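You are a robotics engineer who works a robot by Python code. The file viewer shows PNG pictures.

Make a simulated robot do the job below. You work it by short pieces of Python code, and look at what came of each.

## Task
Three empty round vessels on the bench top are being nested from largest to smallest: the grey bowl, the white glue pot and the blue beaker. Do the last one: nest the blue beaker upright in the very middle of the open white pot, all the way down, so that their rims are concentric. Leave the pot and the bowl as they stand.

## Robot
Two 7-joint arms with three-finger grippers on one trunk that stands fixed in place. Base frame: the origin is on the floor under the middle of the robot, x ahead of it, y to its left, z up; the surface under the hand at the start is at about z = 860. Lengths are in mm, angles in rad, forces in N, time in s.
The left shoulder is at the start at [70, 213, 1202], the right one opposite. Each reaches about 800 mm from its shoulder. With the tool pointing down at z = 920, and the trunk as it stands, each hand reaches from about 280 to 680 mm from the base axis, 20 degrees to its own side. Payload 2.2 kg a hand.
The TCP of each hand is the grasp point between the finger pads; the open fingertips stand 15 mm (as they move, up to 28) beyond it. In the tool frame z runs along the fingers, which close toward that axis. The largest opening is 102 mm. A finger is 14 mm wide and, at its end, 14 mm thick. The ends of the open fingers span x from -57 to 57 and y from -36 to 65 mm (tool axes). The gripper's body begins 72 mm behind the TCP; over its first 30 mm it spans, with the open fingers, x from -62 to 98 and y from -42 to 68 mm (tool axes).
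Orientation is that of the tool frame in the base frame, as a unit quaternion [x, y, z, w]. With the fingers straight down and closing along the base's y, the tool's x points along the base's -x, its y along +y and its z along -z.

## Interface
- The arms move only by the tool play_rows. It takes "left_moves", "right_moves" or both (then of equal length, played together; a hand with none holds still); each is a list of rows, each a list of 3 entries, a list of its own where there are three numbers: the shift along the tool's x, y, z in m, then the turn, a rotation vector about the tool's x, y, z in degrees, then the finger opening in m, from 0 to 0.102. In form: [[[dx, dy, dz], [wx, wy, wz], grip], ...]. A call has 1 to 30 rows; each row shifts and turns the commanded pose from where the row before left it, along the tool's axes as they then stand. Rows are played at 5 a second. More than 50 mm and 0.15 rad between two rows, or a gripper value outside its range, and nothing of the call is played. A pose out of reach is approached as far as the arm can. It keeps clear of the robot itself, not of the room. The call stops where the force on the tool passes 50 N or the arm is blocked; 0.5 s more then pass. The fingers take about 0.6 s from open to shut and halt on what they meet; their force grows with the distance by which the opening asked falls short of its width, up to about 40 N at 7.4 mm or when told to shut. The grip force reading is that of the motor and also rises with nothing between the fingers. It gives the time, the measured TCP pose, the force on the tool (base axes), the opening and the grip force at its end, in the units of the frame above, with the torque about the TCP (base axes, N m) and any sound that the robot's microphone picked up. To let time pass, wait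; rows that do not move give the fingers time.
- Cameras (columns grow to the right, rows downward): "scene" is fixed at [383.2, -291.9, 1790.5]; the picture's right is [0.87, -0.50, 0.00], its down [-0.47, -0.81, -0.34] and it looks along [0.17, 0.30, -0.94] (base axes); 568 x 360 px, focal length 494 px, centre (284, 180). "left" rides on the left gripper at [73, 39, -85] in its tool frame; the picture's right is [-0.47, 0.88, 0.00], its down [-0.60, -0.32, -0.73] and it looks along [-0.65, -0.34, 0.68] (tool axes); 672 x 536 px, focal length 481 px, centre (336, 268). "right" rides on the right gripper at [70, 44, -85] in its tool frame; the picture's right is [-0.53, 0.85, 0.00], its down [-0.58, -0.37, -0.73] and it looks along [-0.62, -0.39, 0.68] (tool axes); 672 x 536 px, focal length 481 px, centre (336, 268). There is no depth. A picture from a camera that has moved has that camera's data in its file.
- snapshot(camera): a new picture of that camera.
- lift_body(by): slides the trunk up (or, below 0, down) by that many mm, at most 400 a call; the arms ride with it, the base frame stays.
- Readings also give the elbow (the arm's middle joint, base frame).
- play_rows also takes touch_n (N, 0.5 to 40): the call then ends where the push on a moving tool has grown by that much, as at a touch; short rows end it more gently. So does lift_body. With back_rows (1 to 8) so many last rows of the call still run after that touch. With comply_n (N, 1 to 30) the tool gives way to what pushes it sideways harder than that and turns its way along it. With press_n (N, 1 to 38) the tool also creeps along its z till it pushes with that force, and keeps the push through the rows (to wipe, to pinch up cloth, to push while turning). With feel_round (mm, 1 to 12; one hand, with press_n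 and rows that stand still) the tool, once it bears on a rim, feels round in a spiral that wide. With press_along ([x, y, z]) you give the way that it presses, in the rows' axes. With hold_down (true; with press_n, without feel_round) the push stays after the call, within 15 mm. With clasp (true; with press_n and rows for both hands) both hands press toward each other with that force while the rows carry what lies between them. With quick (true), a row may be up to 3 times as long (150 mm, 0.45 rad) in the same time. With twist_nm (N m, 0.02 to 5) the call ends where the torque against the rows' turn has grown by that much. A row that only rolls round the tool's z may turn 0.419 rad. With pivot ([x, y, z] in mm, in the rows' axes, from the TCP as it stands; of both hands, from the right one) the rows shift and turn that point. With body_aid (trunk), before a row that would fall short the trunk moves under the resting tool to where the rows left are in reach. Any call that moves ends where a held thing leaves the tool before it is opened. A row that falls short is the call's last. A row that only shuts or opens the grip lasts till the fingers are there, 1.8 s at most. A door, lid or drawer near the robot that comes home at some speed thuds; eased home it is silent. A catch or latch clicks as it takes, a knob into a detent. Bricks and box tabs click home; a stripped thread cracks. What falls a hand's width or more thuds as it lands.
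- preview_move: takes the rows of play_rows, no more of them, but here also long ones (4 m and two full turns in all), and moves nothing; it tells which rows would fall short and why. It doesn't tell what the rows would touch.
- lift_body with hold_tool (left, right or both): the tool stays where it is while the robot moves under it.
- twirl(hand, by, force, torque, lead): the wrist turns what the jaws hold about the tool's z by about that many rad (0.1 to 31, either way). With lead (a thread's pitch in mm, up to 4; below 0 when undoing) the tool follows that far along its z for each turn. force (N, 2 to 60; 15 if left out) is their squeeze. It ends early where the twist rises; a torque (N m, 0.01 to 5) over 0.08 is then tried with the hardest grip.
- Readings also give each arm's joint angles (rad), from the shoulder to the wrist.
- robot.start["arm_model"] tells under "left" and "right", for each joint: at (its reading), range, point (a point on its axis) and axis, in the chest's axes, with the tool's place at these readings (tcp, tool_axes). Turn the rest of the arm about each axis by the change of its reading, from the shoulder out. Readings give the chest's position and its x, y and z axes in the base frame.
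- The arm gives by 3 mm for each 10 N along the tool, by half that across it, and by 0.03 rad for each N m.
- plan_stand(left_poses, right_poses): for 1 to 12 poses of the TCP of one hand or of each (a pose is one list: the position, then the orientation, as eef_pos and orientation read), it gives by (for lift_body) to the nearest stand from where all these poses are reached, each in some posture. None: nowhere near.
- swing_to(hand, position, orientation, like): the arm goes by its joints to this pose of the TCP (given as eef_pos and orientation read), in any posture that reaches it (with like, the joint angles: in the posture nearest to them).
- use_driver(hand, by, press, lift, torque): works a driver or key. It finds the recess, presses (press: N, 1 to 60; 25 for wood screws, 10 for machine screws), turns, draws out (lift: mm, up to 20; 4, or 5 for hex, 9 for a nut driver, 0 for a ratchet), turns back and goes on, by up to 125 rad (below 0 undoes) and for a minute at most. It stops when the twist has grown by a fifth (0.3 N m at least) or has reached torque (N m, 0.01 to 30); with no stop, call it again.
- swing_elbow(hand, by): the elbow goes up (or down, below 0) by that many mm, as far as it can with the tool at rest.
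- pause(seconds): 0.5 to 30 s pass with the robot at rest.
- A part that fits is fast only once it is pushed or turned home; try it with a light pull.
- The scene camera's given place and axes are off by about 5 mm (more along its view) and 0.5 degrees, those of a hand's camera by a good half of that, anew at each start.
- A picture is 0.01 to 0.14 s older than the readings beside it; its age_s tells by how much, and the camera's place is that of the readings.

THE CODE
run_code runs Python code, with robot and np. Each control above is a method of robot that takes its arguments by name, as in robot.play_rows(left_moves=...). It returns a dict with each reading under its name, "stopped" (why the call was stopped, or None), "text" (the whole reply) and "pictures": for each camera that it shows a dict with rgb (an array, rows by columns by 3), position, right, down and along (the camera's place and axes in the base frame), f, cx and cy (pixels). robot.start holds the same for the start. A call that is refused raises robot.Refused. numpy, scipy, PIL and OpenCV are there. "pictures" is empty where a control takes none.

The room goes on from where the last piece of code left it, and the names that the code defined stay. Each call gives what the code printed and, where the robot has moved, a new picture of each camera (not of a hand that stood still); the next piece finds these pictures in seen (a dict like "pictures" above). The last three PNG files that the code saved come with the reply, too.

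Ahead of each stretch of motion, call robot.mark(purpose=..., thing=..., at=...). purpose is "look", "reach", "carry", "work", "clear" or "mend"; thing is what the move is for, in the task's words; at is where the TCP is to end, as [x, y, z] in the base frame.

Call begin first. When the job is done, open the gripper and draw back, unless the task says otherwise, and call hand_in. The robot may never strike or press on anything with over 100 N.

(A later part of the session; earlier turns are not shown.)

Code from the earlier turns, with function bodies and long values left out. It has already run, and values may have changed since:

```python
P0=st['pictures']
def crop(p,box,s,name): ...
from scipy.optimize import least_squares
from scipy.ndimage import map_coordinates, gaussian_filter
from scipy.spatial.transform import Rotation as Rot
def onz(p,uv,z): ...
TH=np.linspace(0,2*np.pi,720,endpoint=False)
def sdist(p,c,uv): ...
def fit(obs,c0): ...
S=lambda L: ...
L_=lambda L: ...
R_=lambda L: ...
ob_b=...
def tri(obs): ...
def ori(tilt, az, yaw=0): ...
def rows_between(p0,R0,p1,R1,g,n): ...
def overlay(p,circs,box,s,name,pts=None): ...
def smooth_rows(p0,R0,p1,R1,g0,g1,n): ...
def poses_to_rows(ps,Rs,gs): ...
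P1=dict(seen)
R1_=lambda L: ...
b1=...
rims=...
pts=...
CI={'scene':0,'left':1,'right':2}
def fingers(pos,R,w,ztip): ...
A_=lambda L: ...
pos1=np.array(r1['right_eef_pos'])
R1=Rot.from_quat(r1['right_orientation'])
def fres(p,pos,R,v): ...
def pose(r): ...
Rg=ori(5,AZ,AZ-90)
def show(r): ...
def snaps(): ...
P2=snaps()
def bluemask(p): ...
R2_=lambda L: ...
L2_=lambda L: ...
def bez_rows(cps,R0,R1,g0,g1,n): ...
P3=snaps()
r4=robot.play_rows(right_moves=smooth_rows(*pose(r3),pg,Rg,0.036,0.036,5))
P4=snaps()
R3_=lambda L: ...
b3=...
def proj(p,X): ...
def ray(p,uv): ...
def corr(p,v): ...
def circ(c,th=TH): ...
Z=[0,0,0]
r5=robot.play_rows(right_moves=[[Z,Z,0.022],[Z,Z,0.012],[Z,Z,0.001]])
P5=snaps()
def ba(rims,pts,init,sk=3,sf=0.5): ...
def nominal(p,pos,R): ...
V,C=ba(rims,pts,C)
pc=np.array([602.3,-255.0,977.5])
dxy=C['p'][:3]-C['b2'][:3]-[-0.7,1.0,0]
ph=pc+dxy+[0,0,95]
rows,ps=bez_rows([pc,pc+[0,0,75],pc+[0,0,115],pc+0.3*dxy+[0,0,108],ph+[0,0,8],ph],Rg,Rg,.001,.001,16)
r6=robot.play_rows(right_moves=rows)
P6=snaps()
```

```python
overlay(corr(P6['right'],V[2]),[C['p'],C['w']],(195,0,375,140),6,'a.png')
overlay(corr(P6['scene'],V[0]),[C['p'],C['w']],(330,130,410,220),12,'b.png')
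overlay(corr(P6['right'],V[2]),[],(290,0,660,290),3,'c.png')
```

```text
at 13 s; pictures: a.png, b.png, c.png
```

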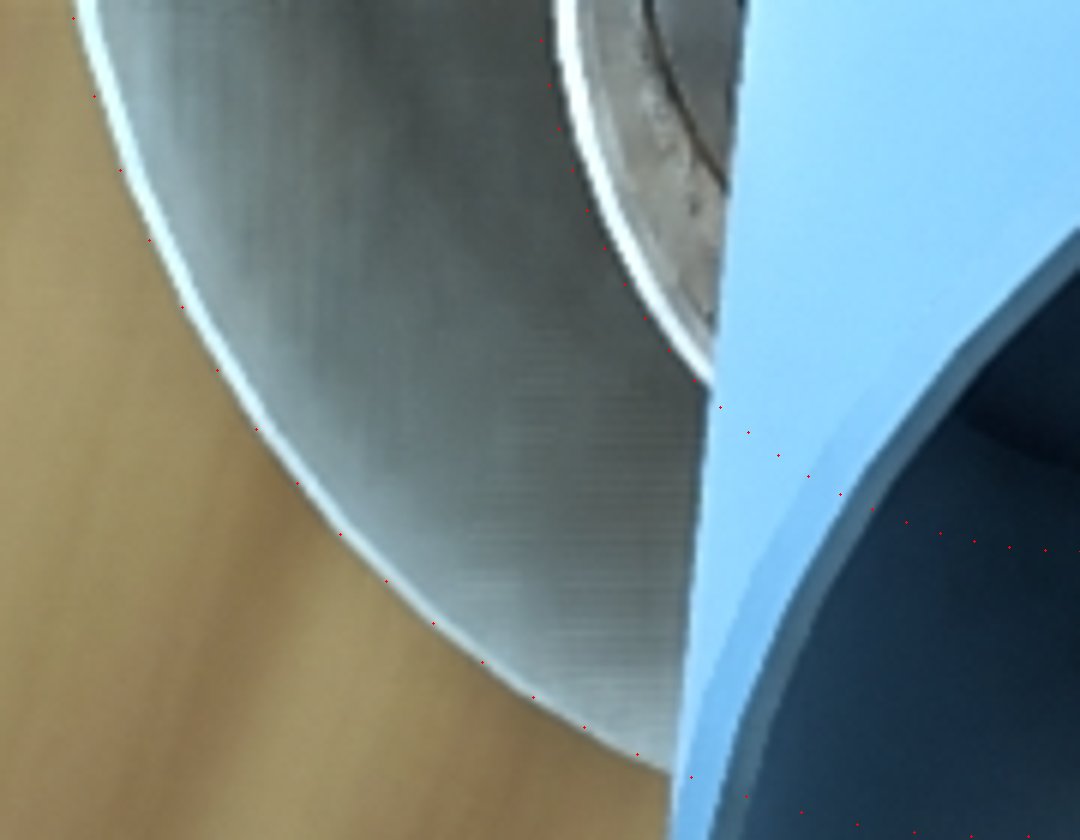

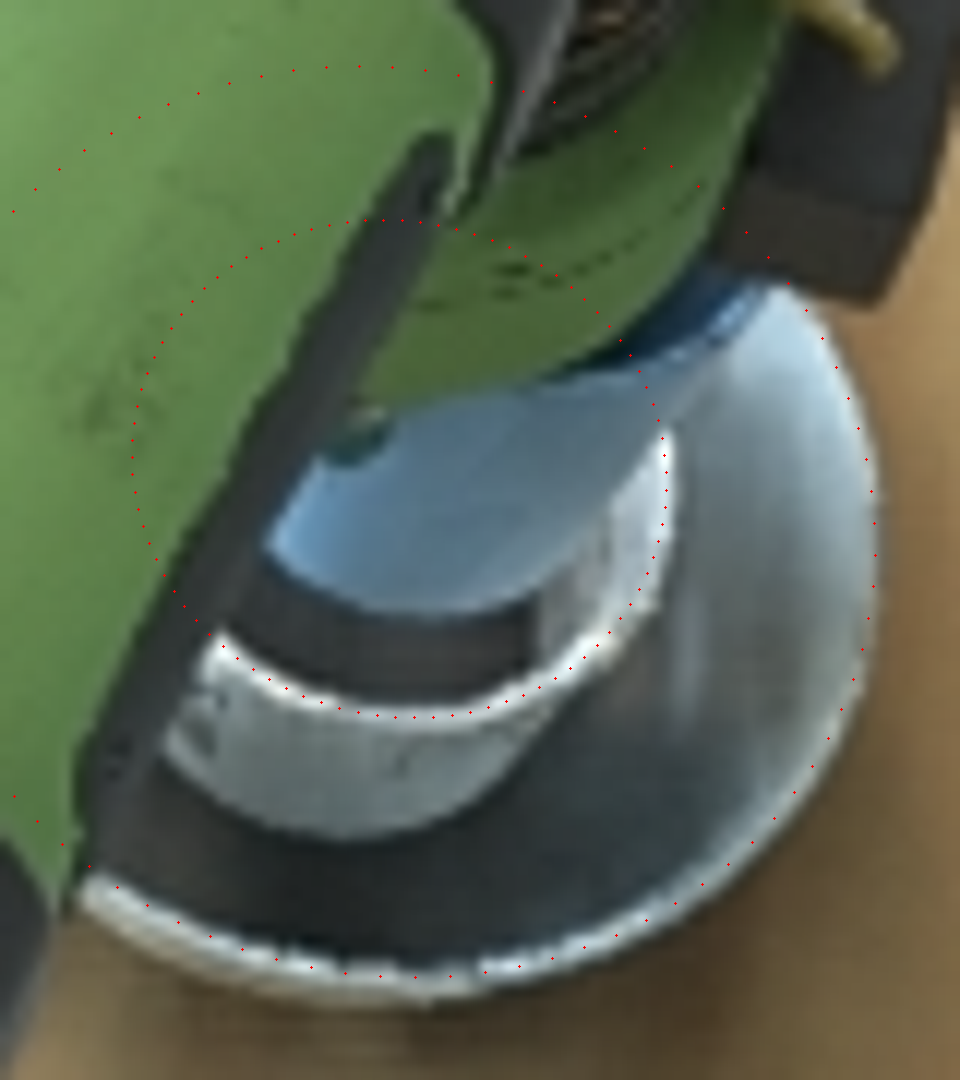

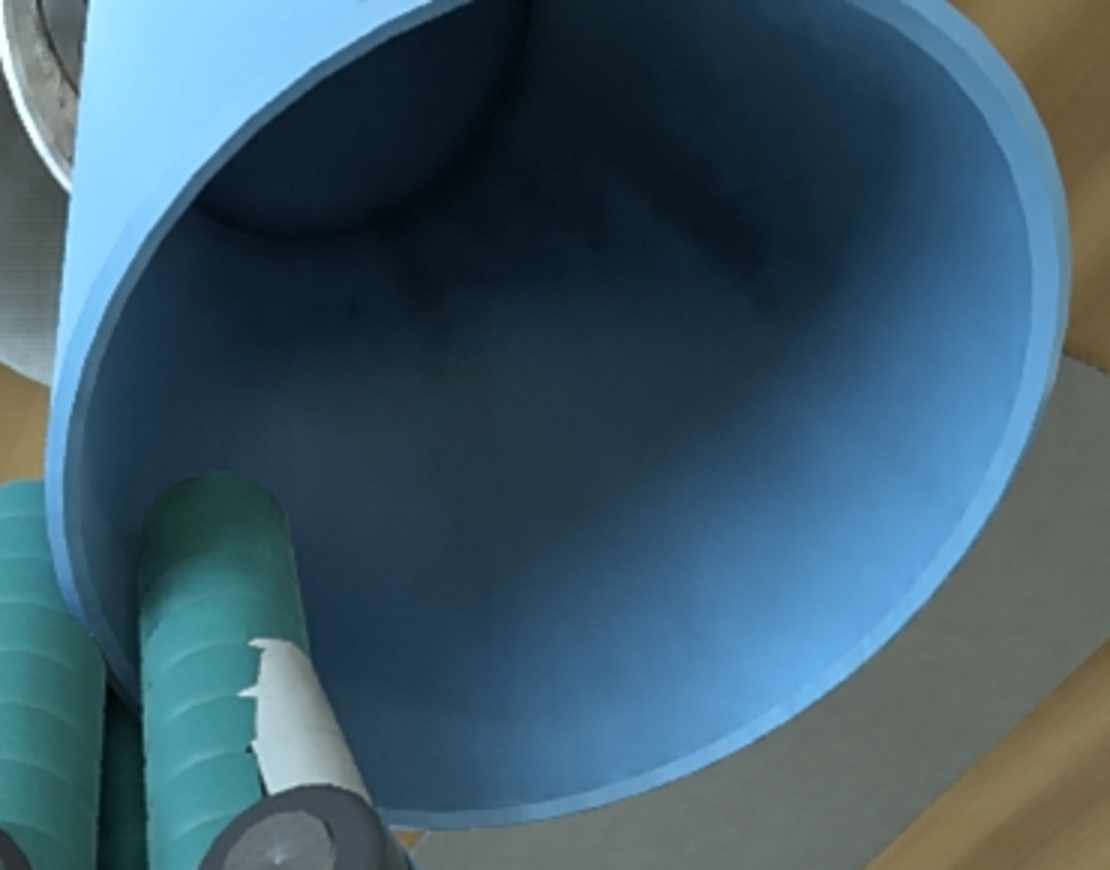

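```python
def avg_snaps(n=4):
    L=[snaps() for _ in range(n)]; P=L[0]
    for k in P: P[k]=dict(P[k]); P[k]['rgb']=np.round(np.mean([l[k]['rgb'].astype(float) for l in L],0)).astype(np.uint8)
    return P
from scipy.interpolate import splprep,splev
def snap_edge(p,uv,mode='edge',w=2.0,step=3.0,sig=0.7):
    uv=np.array(uv,float); tck,_=splprep(uv.T,s=0,k=min(2,len(uv)-1))
    n=max(3,int(np.linalg.norm(np.diff(uv,axis=0),axis=1).sum()/step)); t=np.linspace(0,1,n)
    q=np.array(splev(t,tck)).T; d=np.array(splev(t,tck,der=1)).T; nn=np.stack([d[:,1],-d[:,0]],1); nn/=np.linalg.norm(nn,axis=1)[:,None]
    im=gaussian_filter(p['rgb'].astype(float),(sig,sig,0)); s=np.arange(-w,w+.01,0.05)
    X=q[:,None]+s[None,:,None]*nn[:,None]
    pr=np.stack([map_coordinates(im[...,c],[X[...,1]-.5,X[...,0]-.5],order=3,mode='nearest') for c in range(3)],-1)
    sc={'edge':lambda:np.linalg.norm(np.gradient(pr,axis=1),axis=2),'ridge':lambda:pr.sum(2),'dark':lambda:-pr.sum(2)}[mode]()
    i=sc.argmax(1); ok=(i>1)&(i<len(s)-2)
    return (q+s[i][:,None]*nn)[ok]
from scipy.spatial import ConvexHull
def bk(ps,depth,r):
    R=Rot.from_rotvec(np.radians([ps[3],ps[4],0])); return np.array([*(np.array(ps[:3])+R.apply([0,0,-depth])),r,ps[3],ps[4]])
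def sil_dist(p,ps,sh,uv):
    th=TH[::6]; q=np.vstack([proj(p,circ(bk(ps,0.5,sh[0]),th)),proj(p,circ(bk(ps,sh[2],sh[1]),th))])
    E=ConvexHull(q).equations; return (uv@E[:,:2].T+E[:,2]).max(1)
P6=avg_snaps()
T=lambda L,o,s:np.array(L)/s+o
E={}
# upright, before the grip
E['4R_sil']=np.vstack([snap_edge(P4['right'],T([(66,10),(57,200),(46,400)],[300,0],3),w=3,step=8),snap_edge(P4['right'],T([(39,500),(57,610),(105,698)],[300,0],3),w=3,step=8),snap_edge(P4['right'],T([(185,772),(240,800),(305,820)],[300,0],3),w=3,step=8),snap_edge(P4['right'],T([(700,767),(800,705),(900,615),(985,500),(1038,370),(1052,260),(1030,150),(985,70),(940,20)],[300,0],3),w=3,step=8)])
E['4R_fl']=snap_edge(P4['right'],T([(200,233),(270,245),(340,235),(410,195),(465,135),(492,70),(499,25)],[300,0],3),'dark',w=4,step=5,sig=1.3)
E['6R_sil']=np.vstack([snap_edge(P6['right'],T([(88,10),(82,70),(75,150)],[290,0],3),w=3,step=8),snap_edge(P6['right'],T([(69,210),(58,320),(48,440)],[290,0],3),w=3,step=8),snap_edge(P6['right'],T([(45,495),(51,555),(66,605)],[290,0],3),w=3,step=8),snap_edge(P6['right'],T([(440,829),(560,817),(700,768),(820,697),(920,605),(1000,495),(1055,370),(1070,260),(1050,140),(1005,58),(960,12)],[290,0],3),w=3,step=8)])
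E['6R_fl']=snap_edge(P6['right'],T([(210,215),(300,238),(380,222),(445,183),(495,120),(523,50),(527,12)],[290,0],3),'dark',w=4,step=5,sig=1.3)
E['4R_in']=snap_edge(P4['right'],T([(480,10),(340,78),(250,148),(185,222)],[300,0],3),w=4,step=8)
E['6R_in']=snap_edge(P6['right'],T([(440,10),(340,65),(255,130),(195,195)],[290,0],3),w=4,step=8)
E['6R_p']=snap_edge(P6['right'],T([(565,10),(578,100),(610,205),(655,300),(700,362)],[195,0],6),'ridge',sig=1.5)
E['6R_w']=snap_edge(P6['right'],T([(88,10),(135,175),(200,320),(290,465),(400,587),(520,685),(600,735)],[195,0],6),'ridge',sig=1.2,step=6)
E['6L_sil']=np.vstack([snap_edge(P6['left'],T([(320,715),(335,610),(352,505)],[250,140],5)),snap_edge(P6['left'],T([(362,480),(410,440),(485,425),(555,442),(603,485)],[250,140],5)),snap_edge(P6['left'],T([(614,515),(645,690),(673,860)],[250,140],5))])
E['6L_rim']=snap_edge(P6['left'],T([(435,799),(500,798),(580,814),(640,850),(673,910)],[250,140],5),'ridge')
E['6L_sil']=np.vstack([E['6L_sil'],snap_edge(P6['left'],T([(677,930),(650,975),(590,1012),(535,1027)],[250,140],5))])
E['6S_sil']=snap_edge(P6['scene'],T([(280,565),(340,600),(420,616),(500,603),(530,590)],[330,130],12),step=1.5)
E['4L_sil']=np.vstack([snap_edge(P4['left'],T([(378,370),(395,330),(410,297)],[100,135],4)),snap_edge(P4['left'],T([(420,285),(480,265),(540,281),(578,320)],[100,135],4)),snap_edge(P4['left'],T([(582,350),(574,470),(567,580)],[100,135],4)),snap_edge(P4['left'],T([(563,615),(535,650),(480,666),(435,664)],[100,135],4))])
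def ring(p,c,mode='ridge',a=0,b=360,**k):
    return snap_edge(p,proj(p,circ(c,np.radians(np.linspace(a,b,25)))),mode,**k)
cS=corr(P0['scene'],V[0]);cL=corr(P0['left'],V[1])
E['0S_p']=ring(cS,C['p'],w=1.5);E['0L_p']=ring(cL,C['p'],w=1.5);E['0S_w']=ring(cS,C['w'],w=1.5,step=6);E['0L_w']=ring(cL,C['w'],w=1.5,step=6)
E['0S_rim']=ring(cS,C['b'],w=1.5);E['0L_rim']=ring(cL,C['b'],w=1.5)
E['0L_sil']=np.vstack([snap_edge(P0['left'],L_([(85,380),(140,265),(200,148)])),snap_edge(P0['left'],L_([(210,135),(235,116),(275,109),(320,118),(360,143),(385,180)])),snap_edge(P0['left'],L_([(387,200),(376,320),(364,440)]))])
E['0S_sil']=snap_edge(P0['scene'],S([(262,810),(251,880),(262,920),(300,957),(345,970),(380,965)]),step=1.5)
E['6L_p']=snap_edge(P6['left'],T([(310,430),(370,368),(480,342),(590,368),(650,430),(658,490),(635,540)],[250,140],5),'ridge')
print({k:len(v) for k,v in E.items()})
print(sdist(cL,C['p'],E['6L_p']).round(1)); print(sdist(cL,C['p'],E['0L_p']).round(1))
```

```text
{'4R_sil': 67, '4R_fl': 27, '6R_sil': 68, '6R_fl': 29, '4R_in': 4, '6R_in': 2, '6R_p': 21, '6R_w': 25, '6L_sil': 61, '6L_rim': 19, '6S_sil': 14, '4L_sil': 50, '0S_p': 38, '0L_p': 64, '0S_w': 37, '0L_w': 51, '0S_rim': 40, '0L_rim': 59, '0L_sil': 58, '0S_sil': 26, '6L_p': 34}
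[ 0.1 -0.   0.2  0.2  0.3  0.4  0.4  0.4  0.3  0.6  0.5  0.5  0.5  0.5
  0.6  0.9  0.6  0.7  0.8  0.6  0.7  0.7  0.7  0.8  0.7  0.6  0.4  0.2
  0.4  0.3  0.3  0.4  0.6  0.2]
[-0.3 -0.3 -0.2 -0.2 -0.1  0.   0.   0.1  0.   0.1  0.2  0.2  0.1  0.2
  0.5  0.7  0.7  0.6  0.7  0.5  0.5  0.7  0.7  0.9  0.6  0.7  0.5  0.5
  0.5  0.5  0.4  0.5  0.3  0.3  0.2  0.3  0.2 -0.1  0.1 -0.4 -1.2 -1.3
 -1.1 -0.9 -1.  -0.8 -0.7 -0.5 -0.4 -0.5 -0.5 -0.6 -0.5 -0.5 -0.3 -0.5
 -0.4 -0.5 -0.4 -0.3 -0.2 -0.3 -0.5 -0.3]
at 13 s; pictures: none, as the robot has not moved
```

```python
class Prob:
    def __init__(s): s.x0=[];s.ix={};s.sig=[];s.mu=[]
    def add(s,k,v,sig=None,mu=None):
        v=np.array(v,float);n=len(s.x0);s.ix[k]=slice(n,n+len(v));s.x0+=list(v)
        s.sig+=list(sig if sig is not None else [1e3]*len(v)); s.mu+=list(mu if mu is not None else v)
PR={'0':P0['right'],'1':P1['right'],'2':P2['right'],'3':P3['right'],'4':P4['right'],'6':P6['right']}
pb=Prob()
pb.add('S',V[0],[4,4,7,.4,.4,.4,1,.3],[0]*8);pb.add('L',V[1],[2,2,3,.25,.25,.25,1,.3],[0]*8);pb.add('R',V[2],[2,2,3,.25,.25,.25,1,.3],[0]*8)
for k in PR: pb.add('W'+k,[0]*6,[.7]*3+[.1]*3)
pb.add('WL6',[0]*6,[.1]*3+[.02]*3)
pb.add('p',C['p']);pb.add('w',C['w']);pb.add('b0',C['b'][:2]);pb.add('b4',C['b2'][:2]);pb.add('zb',[976]);pb.add('b6',[676,-85,1071,0,0])
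pb.add('sh',[37.3,29.7,107,36.3,27.5,103,35.5]) # Ro,Rb,H,crest,Rfloor,Hfloor,Rin
for i,P in enumerate(pts): pb.add('x%d'%i,tri([(o[1],o[2]) for o in P])[0][:2])
pb.add('zt',[868])
E['1R_rim']=b1;E['3R_rim']=b3;E['2R_rim']=rims['b2'][2][2];E['0R_rim']=ob_b[2][1];E['2S_rim']=rims['b2'][0][2]
def solve(verbose=True):
    x0=np.array(pb.x0);sig=np.array(pb.sig);mu=np.array(pb.mu)
    def res(x,vb=False):
        g=lambda k:x[pb.ix[k]]
        cams={}
        def cam(t,c):
            if (t,c) not in cams:
                vv=g(c).copy()
                if c=='R': vv[:6]+=g('W'+t); p=PR[t]
                else:
                    p=P0['scene' if c=='S' else 'left']
                    if 'W'+c+t in pb.ix: vv[:6]+=g('W'+c+t)
                cams[t,c]=corr(p,vv)
            return cams[t,c]
        sh=g('sh');out=[(x-mu)/sig]
        for k,uv in E.items():
            t,c,w=k[0],k[1],k[3:];p=cam(t,c)
            ps=[*g('b0'),g('zb')[0],0,0] if t in '01' else [*g('b4'),g('zb')[0],0,0] if t in '234' else g('b'+t)
            if w in 'pw': r=sdist(p,g(w),uv)
            elif w=='sil': r=sil_dist(p,ps,sh,uv)
            elif w=='rim': r=sdist(p,bk(ps,0,sh[3]),uv)
            elif w=='fl': r=sdist(p,bk(ps,sh[5],sh[4]),uv)
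            elif w=='in': r=sdist(p,bk(ps,0,sh[6]),uv)
            if vb: print(k,'%.2f %.2f'%(r.mean(),r.std()),end='; ')
            out.append(r/(1.0 if c=='R' else 0.5))
        for i,P in enumerate(pts):
            for cn,p,uv in P:
                t=[k for k in PR if PR[k] is p][0] if cn=='right' else '0'
                out.append((proj(cam(t,cn[0].upper()),[*g('x%d'%i),g('zt')[0]+(i>0)*0.5])[0]-uv)/0.8)
        out.append([(g('zb')[0]-sh[2]-g('zt')[0]-0.5)/0.7])
        return np.concatenate(out)
    f=least_squares(res,x0,loss='soft_l1',f_scale=2,max_nfev=25); pb.x0=list(f.x)
    Cv=np.linalg.inv(f.jac.T@f.jac); res(f.x,True);print()
    G={k:f.x[s] for k,s in pb.ix.items()}
    for k in G:
        if k[0]!='x': print(k,G[k],np.sqrt(np.diag(Cv))[pb.ix[k]] if k[0] in 'bps' else '')
    return G
import time;t0=time.time();G=solve();print(time.time()-t0)
print('rim off',G['b6'][:2]-G['p'][:2],'foot off',bk(G['b6'],G['sh'][2],1)[:3]-G['p'][:3])
```

```text
4R_sil -0.02 0.52; 4R_fl 0.03 0.50; 6R_sil 0.01 0.53; 6R_fl -0.03 0.48; 4R_in -0.23 0.13; 6R_in 1.55 2.52; 6R_p 0.02 0.25; 6R_w 0.01 0.21; 6L_sil -0.02 0.42; 6L_rim 0.06 0.25; 6S_sil 0.04 0.14; 4L_sil 0.11 0.24; 0S_p -0.15 0.24; 0L_p -0.00 0.21; 0S_w 0.10 0.30; 0L_w -0.05 0.28; 0S_rim 0.05 0.21; 0L_rim -0.03 0.20; 0L_sil -0.07 0.15; 0S_sil 0.05 0.14; 6L_p 0.12 0.19; 1R_rim -0.10 0.62; 3R_rim -0.12 0.74; 2R_rim -0.00 0.73; 0R_rim -0.12 0.35; 2S_rim 0.26 0.34; 
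S [ 3.412  3.067 -4.302  0.095  0.093  0.494 -0.047  0.007] 
L [-2.15   0.422 -0.065  0.003  0.009 -0.057 -0.664  0.225] 
R [-0.287 -1.254 -1.989 -0.028  0.052  0.195 -0.176 -0.021] 
W0 [ 0.137  0.246 -0.197 -0.034 -0.006  0.008] 
W1 [ 0.155 -0.204 -0.548 -0.001 -0.002  0.018] 
W2 [-0.729 -0.683  0.515  0.064 -0.006 -0.014] 
W3 [-0.081  0.448 -0.206 -0.049  0.001  0.012] 
W4 [ 0.821  0.596 -0.436 -0.029  0.03   0.01 ] 
W6 [-0.314 -0.596  0.87   0.046 -0.01  -0.004] 
WL6 [ 0.018  0.024  0.006 -0.008  0.005 -0.001] 
p [676.82  -84.589 942.647  40.88 ] [1.115 1.126 2.116 0.169]
w [676.762 -84.673 923.682  76.105] 
b0 [ 587.066 -223.118] [0.929 0.969]
b4 [ 641.491 -248.712] [0.975 0.99 ]
zb [972.969] 
b6 [ 675.044  -85.584 1068.139    0.098   -1.047] [1.111 1.117 1.91  0.104 0.118]
sh [ 37.867  29.873 108.904  36.826  25.156 103.006  35.374] [0.165 0.147 0.495 0.143 0.388 1.074 0.196]
zt [863.842] 
30.287588119506836
rim off [-1.776 -0.994] foot off [ 0.214 -0.808 16.607]
at 13 s; pictures: none, as the robot has not moved
```

```python
pc,Rc=pose(r6)
dR=Rot.from_rotvec(np.radians([-0.1,0.95,0]))
bc=G['b6'][:3]
tgt=np.array([G['p'][0],G['p'][1],bc[2]-72])+dR.apply(pc-bc)
print(tgt-pc)
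rows=smooth_rows(pc,Rc,tgt,dR*Rc,.001,.001,14)
t=robot.preview_move(right_moves=rows)['text'];print(t)
if t.startswith('every'):
    robot.mark(purpose="carry",thing="blue beaker",at=[float(tgt[0]),float(tgt[1]),985.0])
    r7=robot.play_rows(right_moves=rows,touch_n=3);show(r7);print(tgt,(dR*Rc).as_quat())
    P7=avg_snaps()
    overlay(corr(P0['left'],G['L']),[G['p']],(270,145,420,305),7,'a.png')
    overlay(corr(P7['right'],G['R']),[G['p'],G['w']],(120,0,380,260),4,'b.png')
```

```text
[  1.855   1.003 -71.368]
every row is in reach
{'stopped': None, 'clock': 17.2, 'right_eef_pos': [639.6, -92.7, 1002.7], 'right_orientation': [0.629, 0.776, 0.029, 0.023], 'right_ft_force': [-0.2, -0.9, -0.4], 'right_torque': [0.0, 0.04, 0.0], 'right_gripper_width': 2.7, 'right_grip_force': 39.3, 'right_joint angles': [1.724, 0.082, -1.995, 0.663, -1.171, 1.377, -1.255], 'right_elbow': [370.7, -212.5, 1235.9]} []
[ 639.655  -92.997 1001.232] [0.629 0.776 0.029 0.025]
at 17 s; pictures: scene, right, a.png, b.png
```

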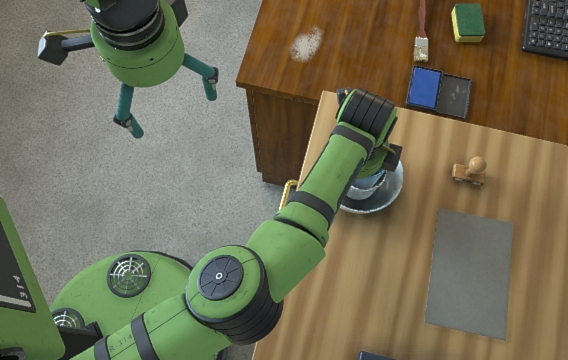

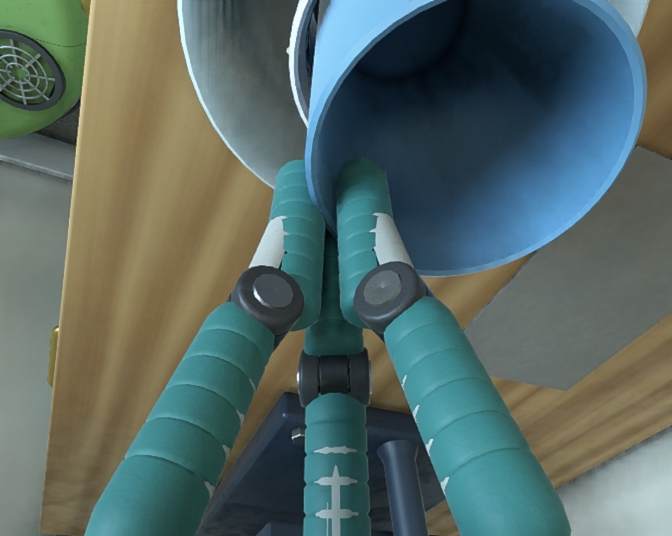

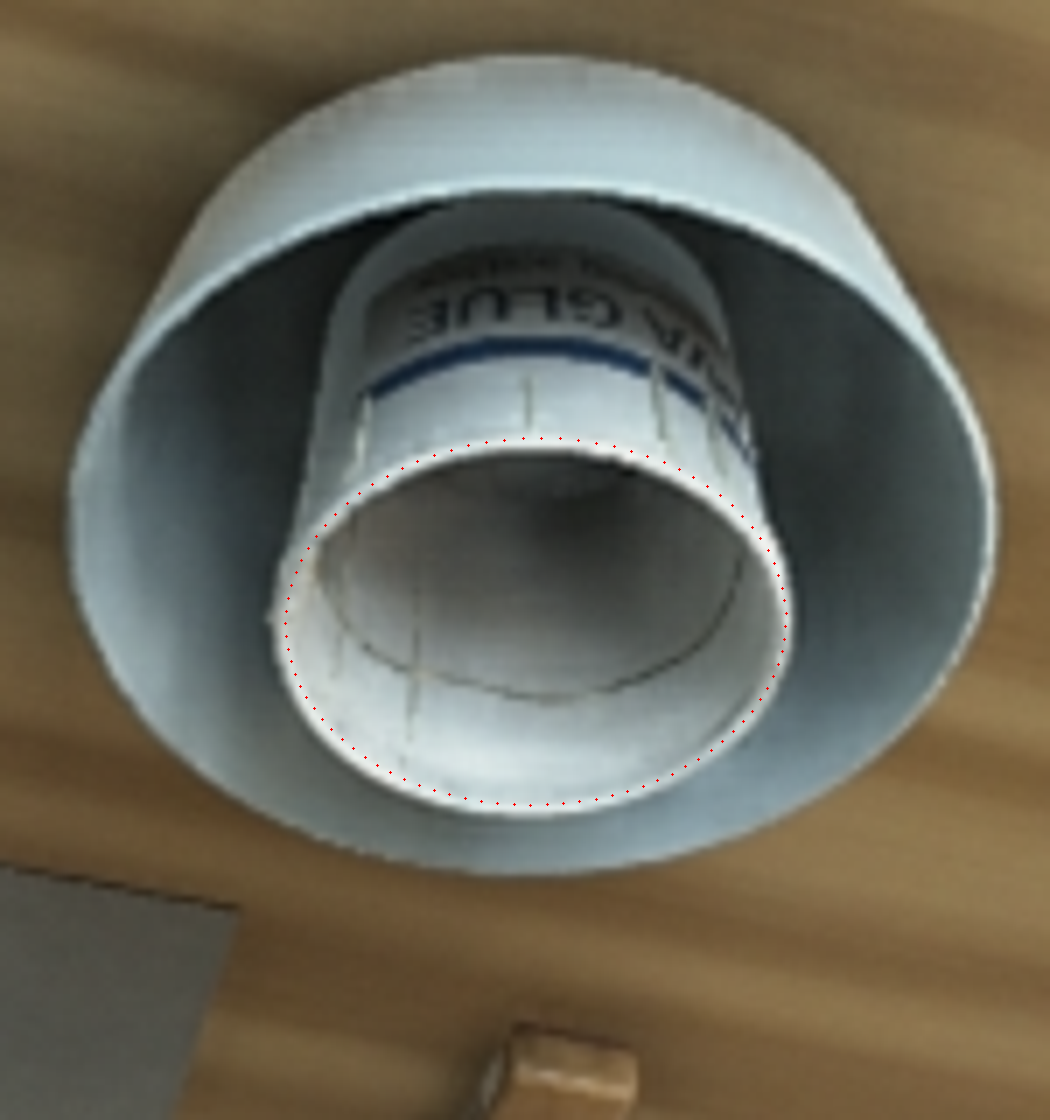

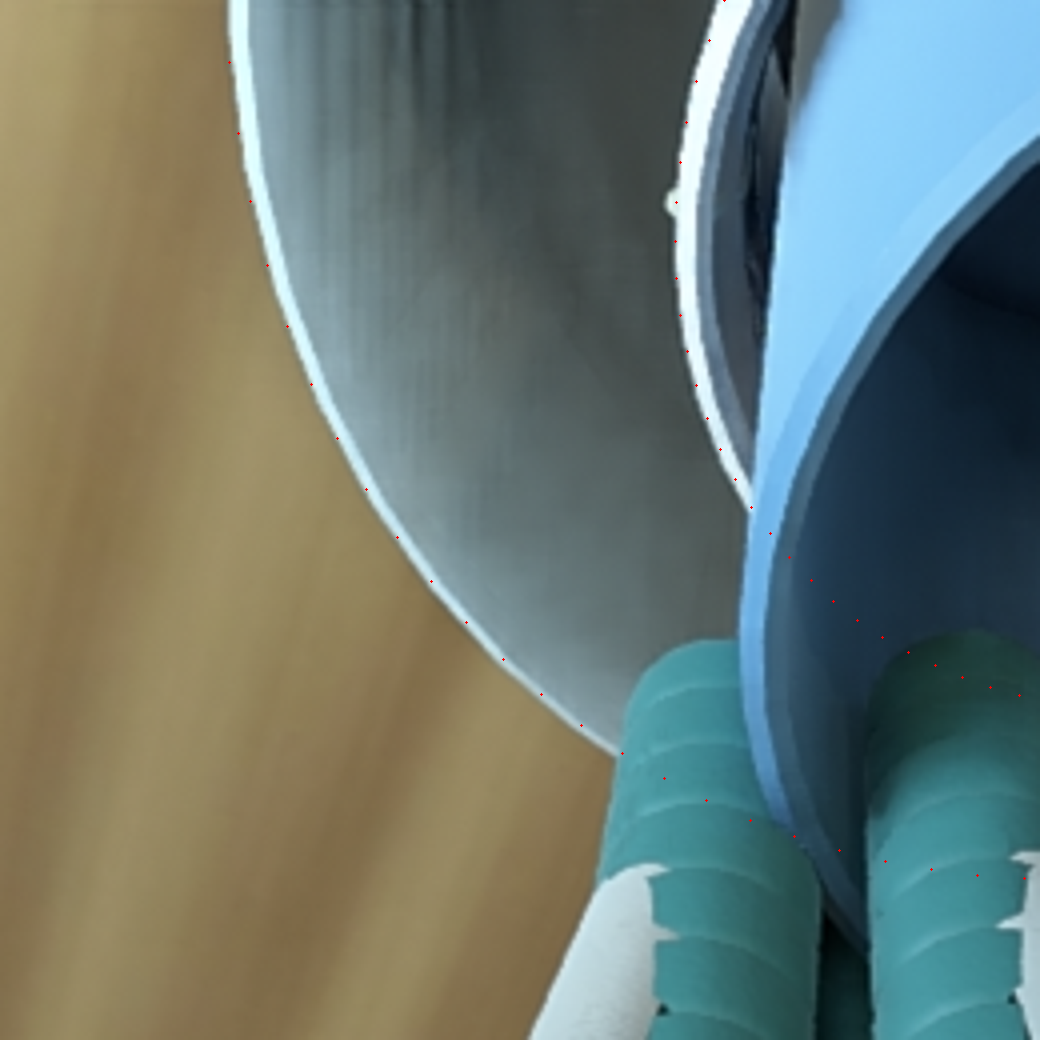

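```python
def with_img(p,q): p=dict(p);p['rgb']=q['rgb'];return p
def resnap(p,uv,mode='edge',**k):
    br=np.where(np.linalg.norm(np.diff(uv,axis=0),axis=1)>14)[0]+1
    return np.vstack([snap_edge(p,s[np.unique(np.r_[np.arange(0,len(s),3),len(s)-1])],mode,**k) for s in np.split(uv,br) if len(s)>2])
E.pop('6R_in',None)
cL7=with_img(corr(P0['left'],G['L']),P7['left']);cS7=with_img(corr(P0['scene'],G['S']),P7['scene']);cR7=corr(P7['right'],G['R'])
b7=np.array([G['p'][0],G['p'][1],997,0,0]);sh=G['sh']
E['7R_sil']=resnap(P7['right'],E['6R_sil'],w=3,step=8); E['7R_sil']=E['7R_sil'][~((E['7R_sil'][:,1]<45)&(E['7R_sil'][:,0]<400))]
E['7R_fl']=resnap(P7['right'],E['6R_fl'],'dark',w=4,step=5,sig=1.3)
def band_mid(p,uv,w=7,step=5):
    uv=np.array(uv,float); tck,_=splprep(uv.T,s=0,k=min(2,len(uv)-1))
    n=max(3,int(np.linalg.norm(np.diff(uv,axis=0),axis=1).sum()/step)); t=np.linspace(0,1,n)
    q=np.array(splev(t,tck)).T; d=np.array(splev(t,tck,der=1)).T; nn=np.stack([d[:,1],-d[:,0]],1); nn/=np.linalg.norm(nn,axis=1)[:,None]
    im=gaussian_filter(p['rgb'].astype(float).sum(2),0.7); s=np.arange(-w,w+.01,0.05);X=q[:,None]+s[None,:,None]*nn[:,None]
    g=np.gradient(map_coordinates(im,[X[...,1]-.5,X[...,0]-.5],order=3,mode='nearest'),axis=1)
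    return q+((s[g.argmax(1)]+s[g.argmin(1)])/2)[:,None]*nn
E['7R_p']=band_mid(P7['right'],T([(731,12),(703,100),(688,200),(689,300),(708,390),(738,480)],[120,0],4))
E['7R_w']=band_mid(P7['right'],T([(238,12),(252,150),(285,290),(345,435),(430,572),(520,670),(600,738)],[120,0],4),w=4,step=8)
overlay(cL7,[G['p'],bk(b7,0,sh[3]),bk(b7,54,34)],(270,145,420,305),7,'a.png')
overlay(cS7,[G['p'],bk(b7,0,sh[3])],(330,130,410,220),10,'b.png')
overlay(cR7,[G['w']],(590,0,672,70),10,'c.png')
```

```text
at 17 s; pictures: a.png, b.png, c.png
```

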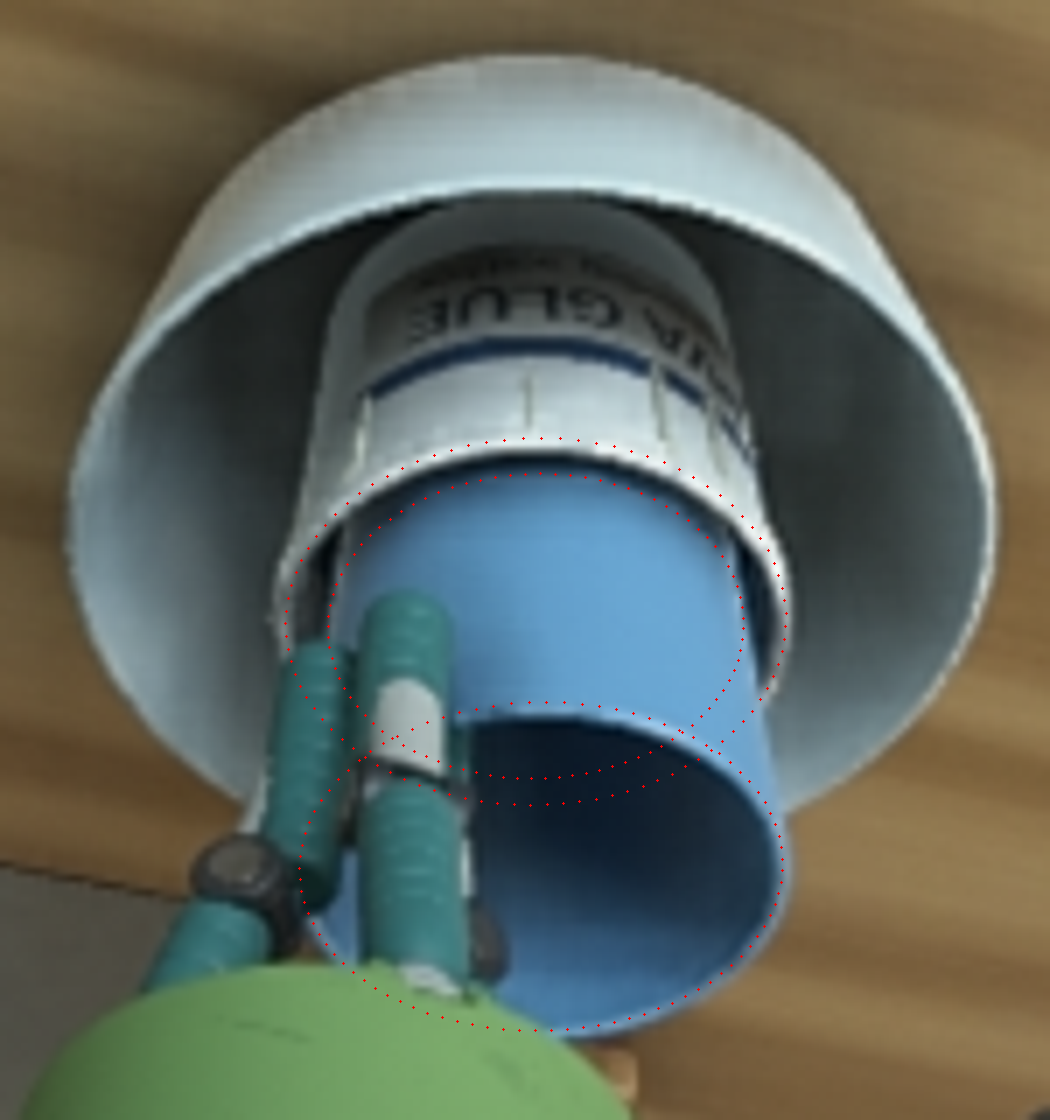

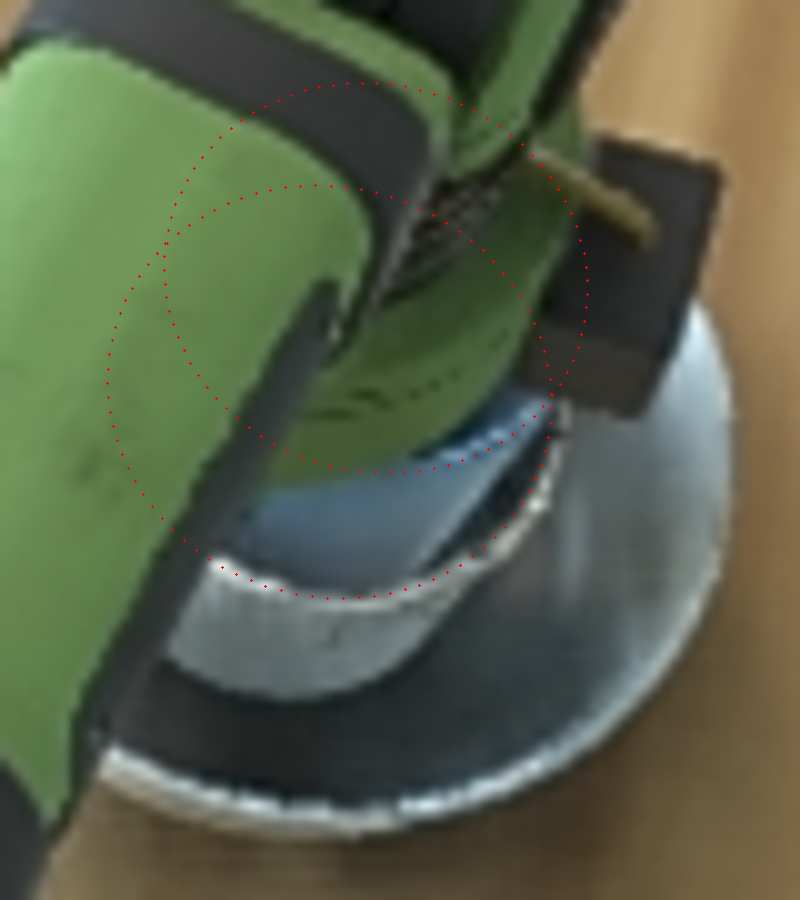

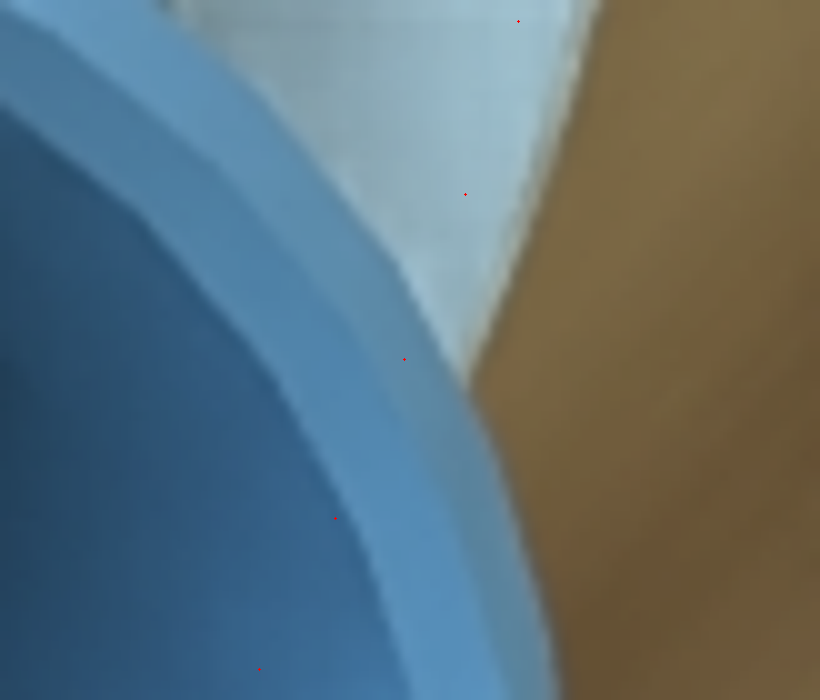

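```python
E['7R_w']=np.vstack([E['7R_w'],T([(586,10),(560,90),(530,190),(500,270),(470,350)],[590,0],10)])
o=[270,145]
E['7L_sil']=np.vstack([snap_edge(P7['left'],T([(736,560),(745,620),(755,680)],o,7),step=2),snap_edge(P7['left'],T([(765,725),(772,765),(779,800)],o,7),step=2),snap_edge(P7['left'],T([(790,865),(765,940),(700,1000),(620,1033),(560,1040)],o,7)),snap_edge(P7['left'],T([(340,545),(334,590),(329,630)],o,7),step=1.5)])
E['7L_rim']=snap_edge(P7['left'],T([(465,718),(540,709),(630,720),(710,755),(765,810)],o,7),'ridge')
E['7L_p']=snap_edge(P7['left'],T([(283,640),(300,550),(380,478),(530,443),(680,474),(770,555),(786,630),(772,685)],o,7),'ridge')
E['7S_rim']=snap_edge(P7['scene'],T([(445,459),(490,439),(530,410)],[330,130],10),'ridge',step=1.5)
E['7S_sil']=snap_edge(P7['scene'],T([(425,562),(470,510),(515,455)],[330,130],10),step=1.5)
E['7S_p']=snap_edge(P7['scene'],T([(225,570),(300,598),(380,602),(460,577),(525,520),(553,460)],[330,130],10),'ridge',step=1.5)
PR['7']=P7['right'];pb.add('W7',[0]*6,[.7]*3+[.1]*3);pb.add('WL7',[0]*6,[.1]*3+[.02]*3);pb.add('b7',b7)
G=solve()
for k in('b6','b7'):print(k,'rim off',G[k][:2]-G['p'][:2],'foot off',bk(G[k],G['sh'][2],1)[:3]-G['p'][:3])
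```

```text
4R_sil -0.02 0.51; 4R_fl 0.01 0.51; 6R_sil 0.01 0.51; 6R_fl -0.01 0.48; 4R_in -0.01 0.19; 6R_p -0.01 0.17; 6R_w 0.03 0.23; 6L_sil -0.01 0.42; 6L_rim 0.09 0.24; 6S_sil -0.04 0.14; 4L_sil 0.11 0.26; 0S_p -0.27 0.31; 0L_p -0.16 0.25; 0S_w 0.05 0.34; 0L_w -0.08 0.28; 0S_rim 0.06 0.21; 0L_rim -0.01 0.20; 0L_sil -0.09 0.16; 0S_sil 0.01 0.12; 6L_p 0.02 0.16; 1R_rim -0.13 0.61; 3R_rim -0.13 0.73; 2R_rim -0.01 0.76; 0R_rim -0.30 0.41; 2S_rim 0.24 0.37; 7R_sil -0.03 0.62; 7R_fl -0.00 0.63; 7R_p 0.13 0.28; 7R_w 0.10 0.44; 7L_sil 0.16 0.70; 7L_rim 0.06 0.27; 7L_p 0.18 0.34; 7S_rim -0.37 0.11; 7S_sil 0.30 0.39; 7S_p 0.43 0.32; 
S [ 4.305  3.924 -3.984  0.149  0.082  0.5    0.09   0.016] 
L [-2.266  0.52   0.597 -0.051 -0.005 -0.035 -0.563  0.244] 
R [ 0.494 -1.034 -2.29   0.002  0.005  0.128  0.802  0.029] 
W0 [ 0.239  0.333 -0.395 -0.05   0.015  0.025] 
W1 [ 0.227 -0.107 -0.719 -0.003  0.001  0.02 ] 
W2 [-0.691 -0.528  0.484  0.059 -0.    -0.009] 
W3 [-0.005  0.557 -0.307 -0.051  0.004  0.013] 
W4 [ 0.856  0.67  -0.463 -0.029  0.046  0.016] 
W6 [-0.277 -0.816  1.2    0.015  0.017  0.026] 
WL6 [ 0.015 -0.007 -0.003  0.005  0.005 -0.   ] 
p [677.6   -85.402 942.453  41.131] [1.052 1.08  2.019 0.149]
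w [677.519 -85.336 923.852  76.165] 
b0 [ 587.575 -223.455] [0.917 0.965]
b4 [ 642.008 -249.096] [0.952 0.983]
zb [973.187] 
b6 [ 675.594  -86.121 1067.978    0.096   -1.042] [1.054 1.08  1.872 0.105 0.117]
sh [ 37.782  29.915 108.645  36.774  25.063 102.926  35.306] [0.143 0.135 0.447 0.131 0.31  0.895 0.193]
zt [864.3] 
W7 [-0.238 -0.269  0.279  0.061 -0.089 -0.075] 
WL7 [ 0.034  0.003  0.025 -0.     0.012 -0.001] 
b7 [677.589 -84.983 996.995  -0.012   0.201] [1.046 1.078 1.95  0.132 0.132]
b6 rim off [-2.005 -0.719] foot off [-0.03  -0.537 16.898]
b7 rim off [-0.011  0.42 ] foot off [ -0.392   0.397 -54.103]
at 17 s; pictures: none, as the robot has not moved
```

```python
pc,Rc=pose(r7)
dz=np.cumsum([0,2,3,3,2]+[1.2]*12)
ps=[pc+np.array([0.3,-0.4,0])*min(1,d/8)+[0,0,-d] for d in dz]
robot.mark(purpose="carry",thing="blue beaker",at=[float(ps[-1][0]),float(ps[-1][1]),986.0])
r8=robot.play_rows(right_moves=poses_to_rows(ps,[Rc]*len(ps),[.001]*len(ps)),touch_n=2.5);show(r8)
P8=avg_snaps()
cL8=with_img(corr(P0['left'],G['L']),P8['left']);cS8=with_img(corr(P0['scene'],G['S']),P8['scene'])
b8=np.array([G['p'][0],G['p'][1],997+r8['right_eef_pos'][2]-1002,0,0]);sh=G['sh'];print(b8)
overlay(cL8,[G['p'],bk(b8,0,sh[3])],(270,145,420,305),7,'a.png')
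overlay(corr(P8['right'],G['R']),[G['p'],G['w']],(120,0,380,260),4,'b.png')
```

```text
{'stopped': "stopped in row 12 (right hand): the force on the tool changed by as much as was asked; the commanded pose now lies on the row's line, as far along as the tool got", 'clock': 20.1, 'right_eef_pos': [640.5, -94.0, 985.8], 'right_orientation': [0.629, 0.776, 0.029, 0.023], 'right_ft_force': [-0.2, -0.3, 0.5], 'right_torque': [-0.01, -0.01, 0.01], 'right_gripper_width': 2.7, 'right_grip_force': 39.1, 'right_joint angles': [1.696, 0.086, -1.998, 0.667, -1.183, 1.349, -1.253], 'right_elbow': [370.1, -212.9, 1225.6]} ["stopped in row 12 (right hand): the force on the tool changed by as much as was asked; the commanded pose now lies on the row's line, as far along as the tool got"]
[677.6   -85.402 980.8     0.      0.   ]
at 20 s; pictures: scene, right, a.png, b.png
```

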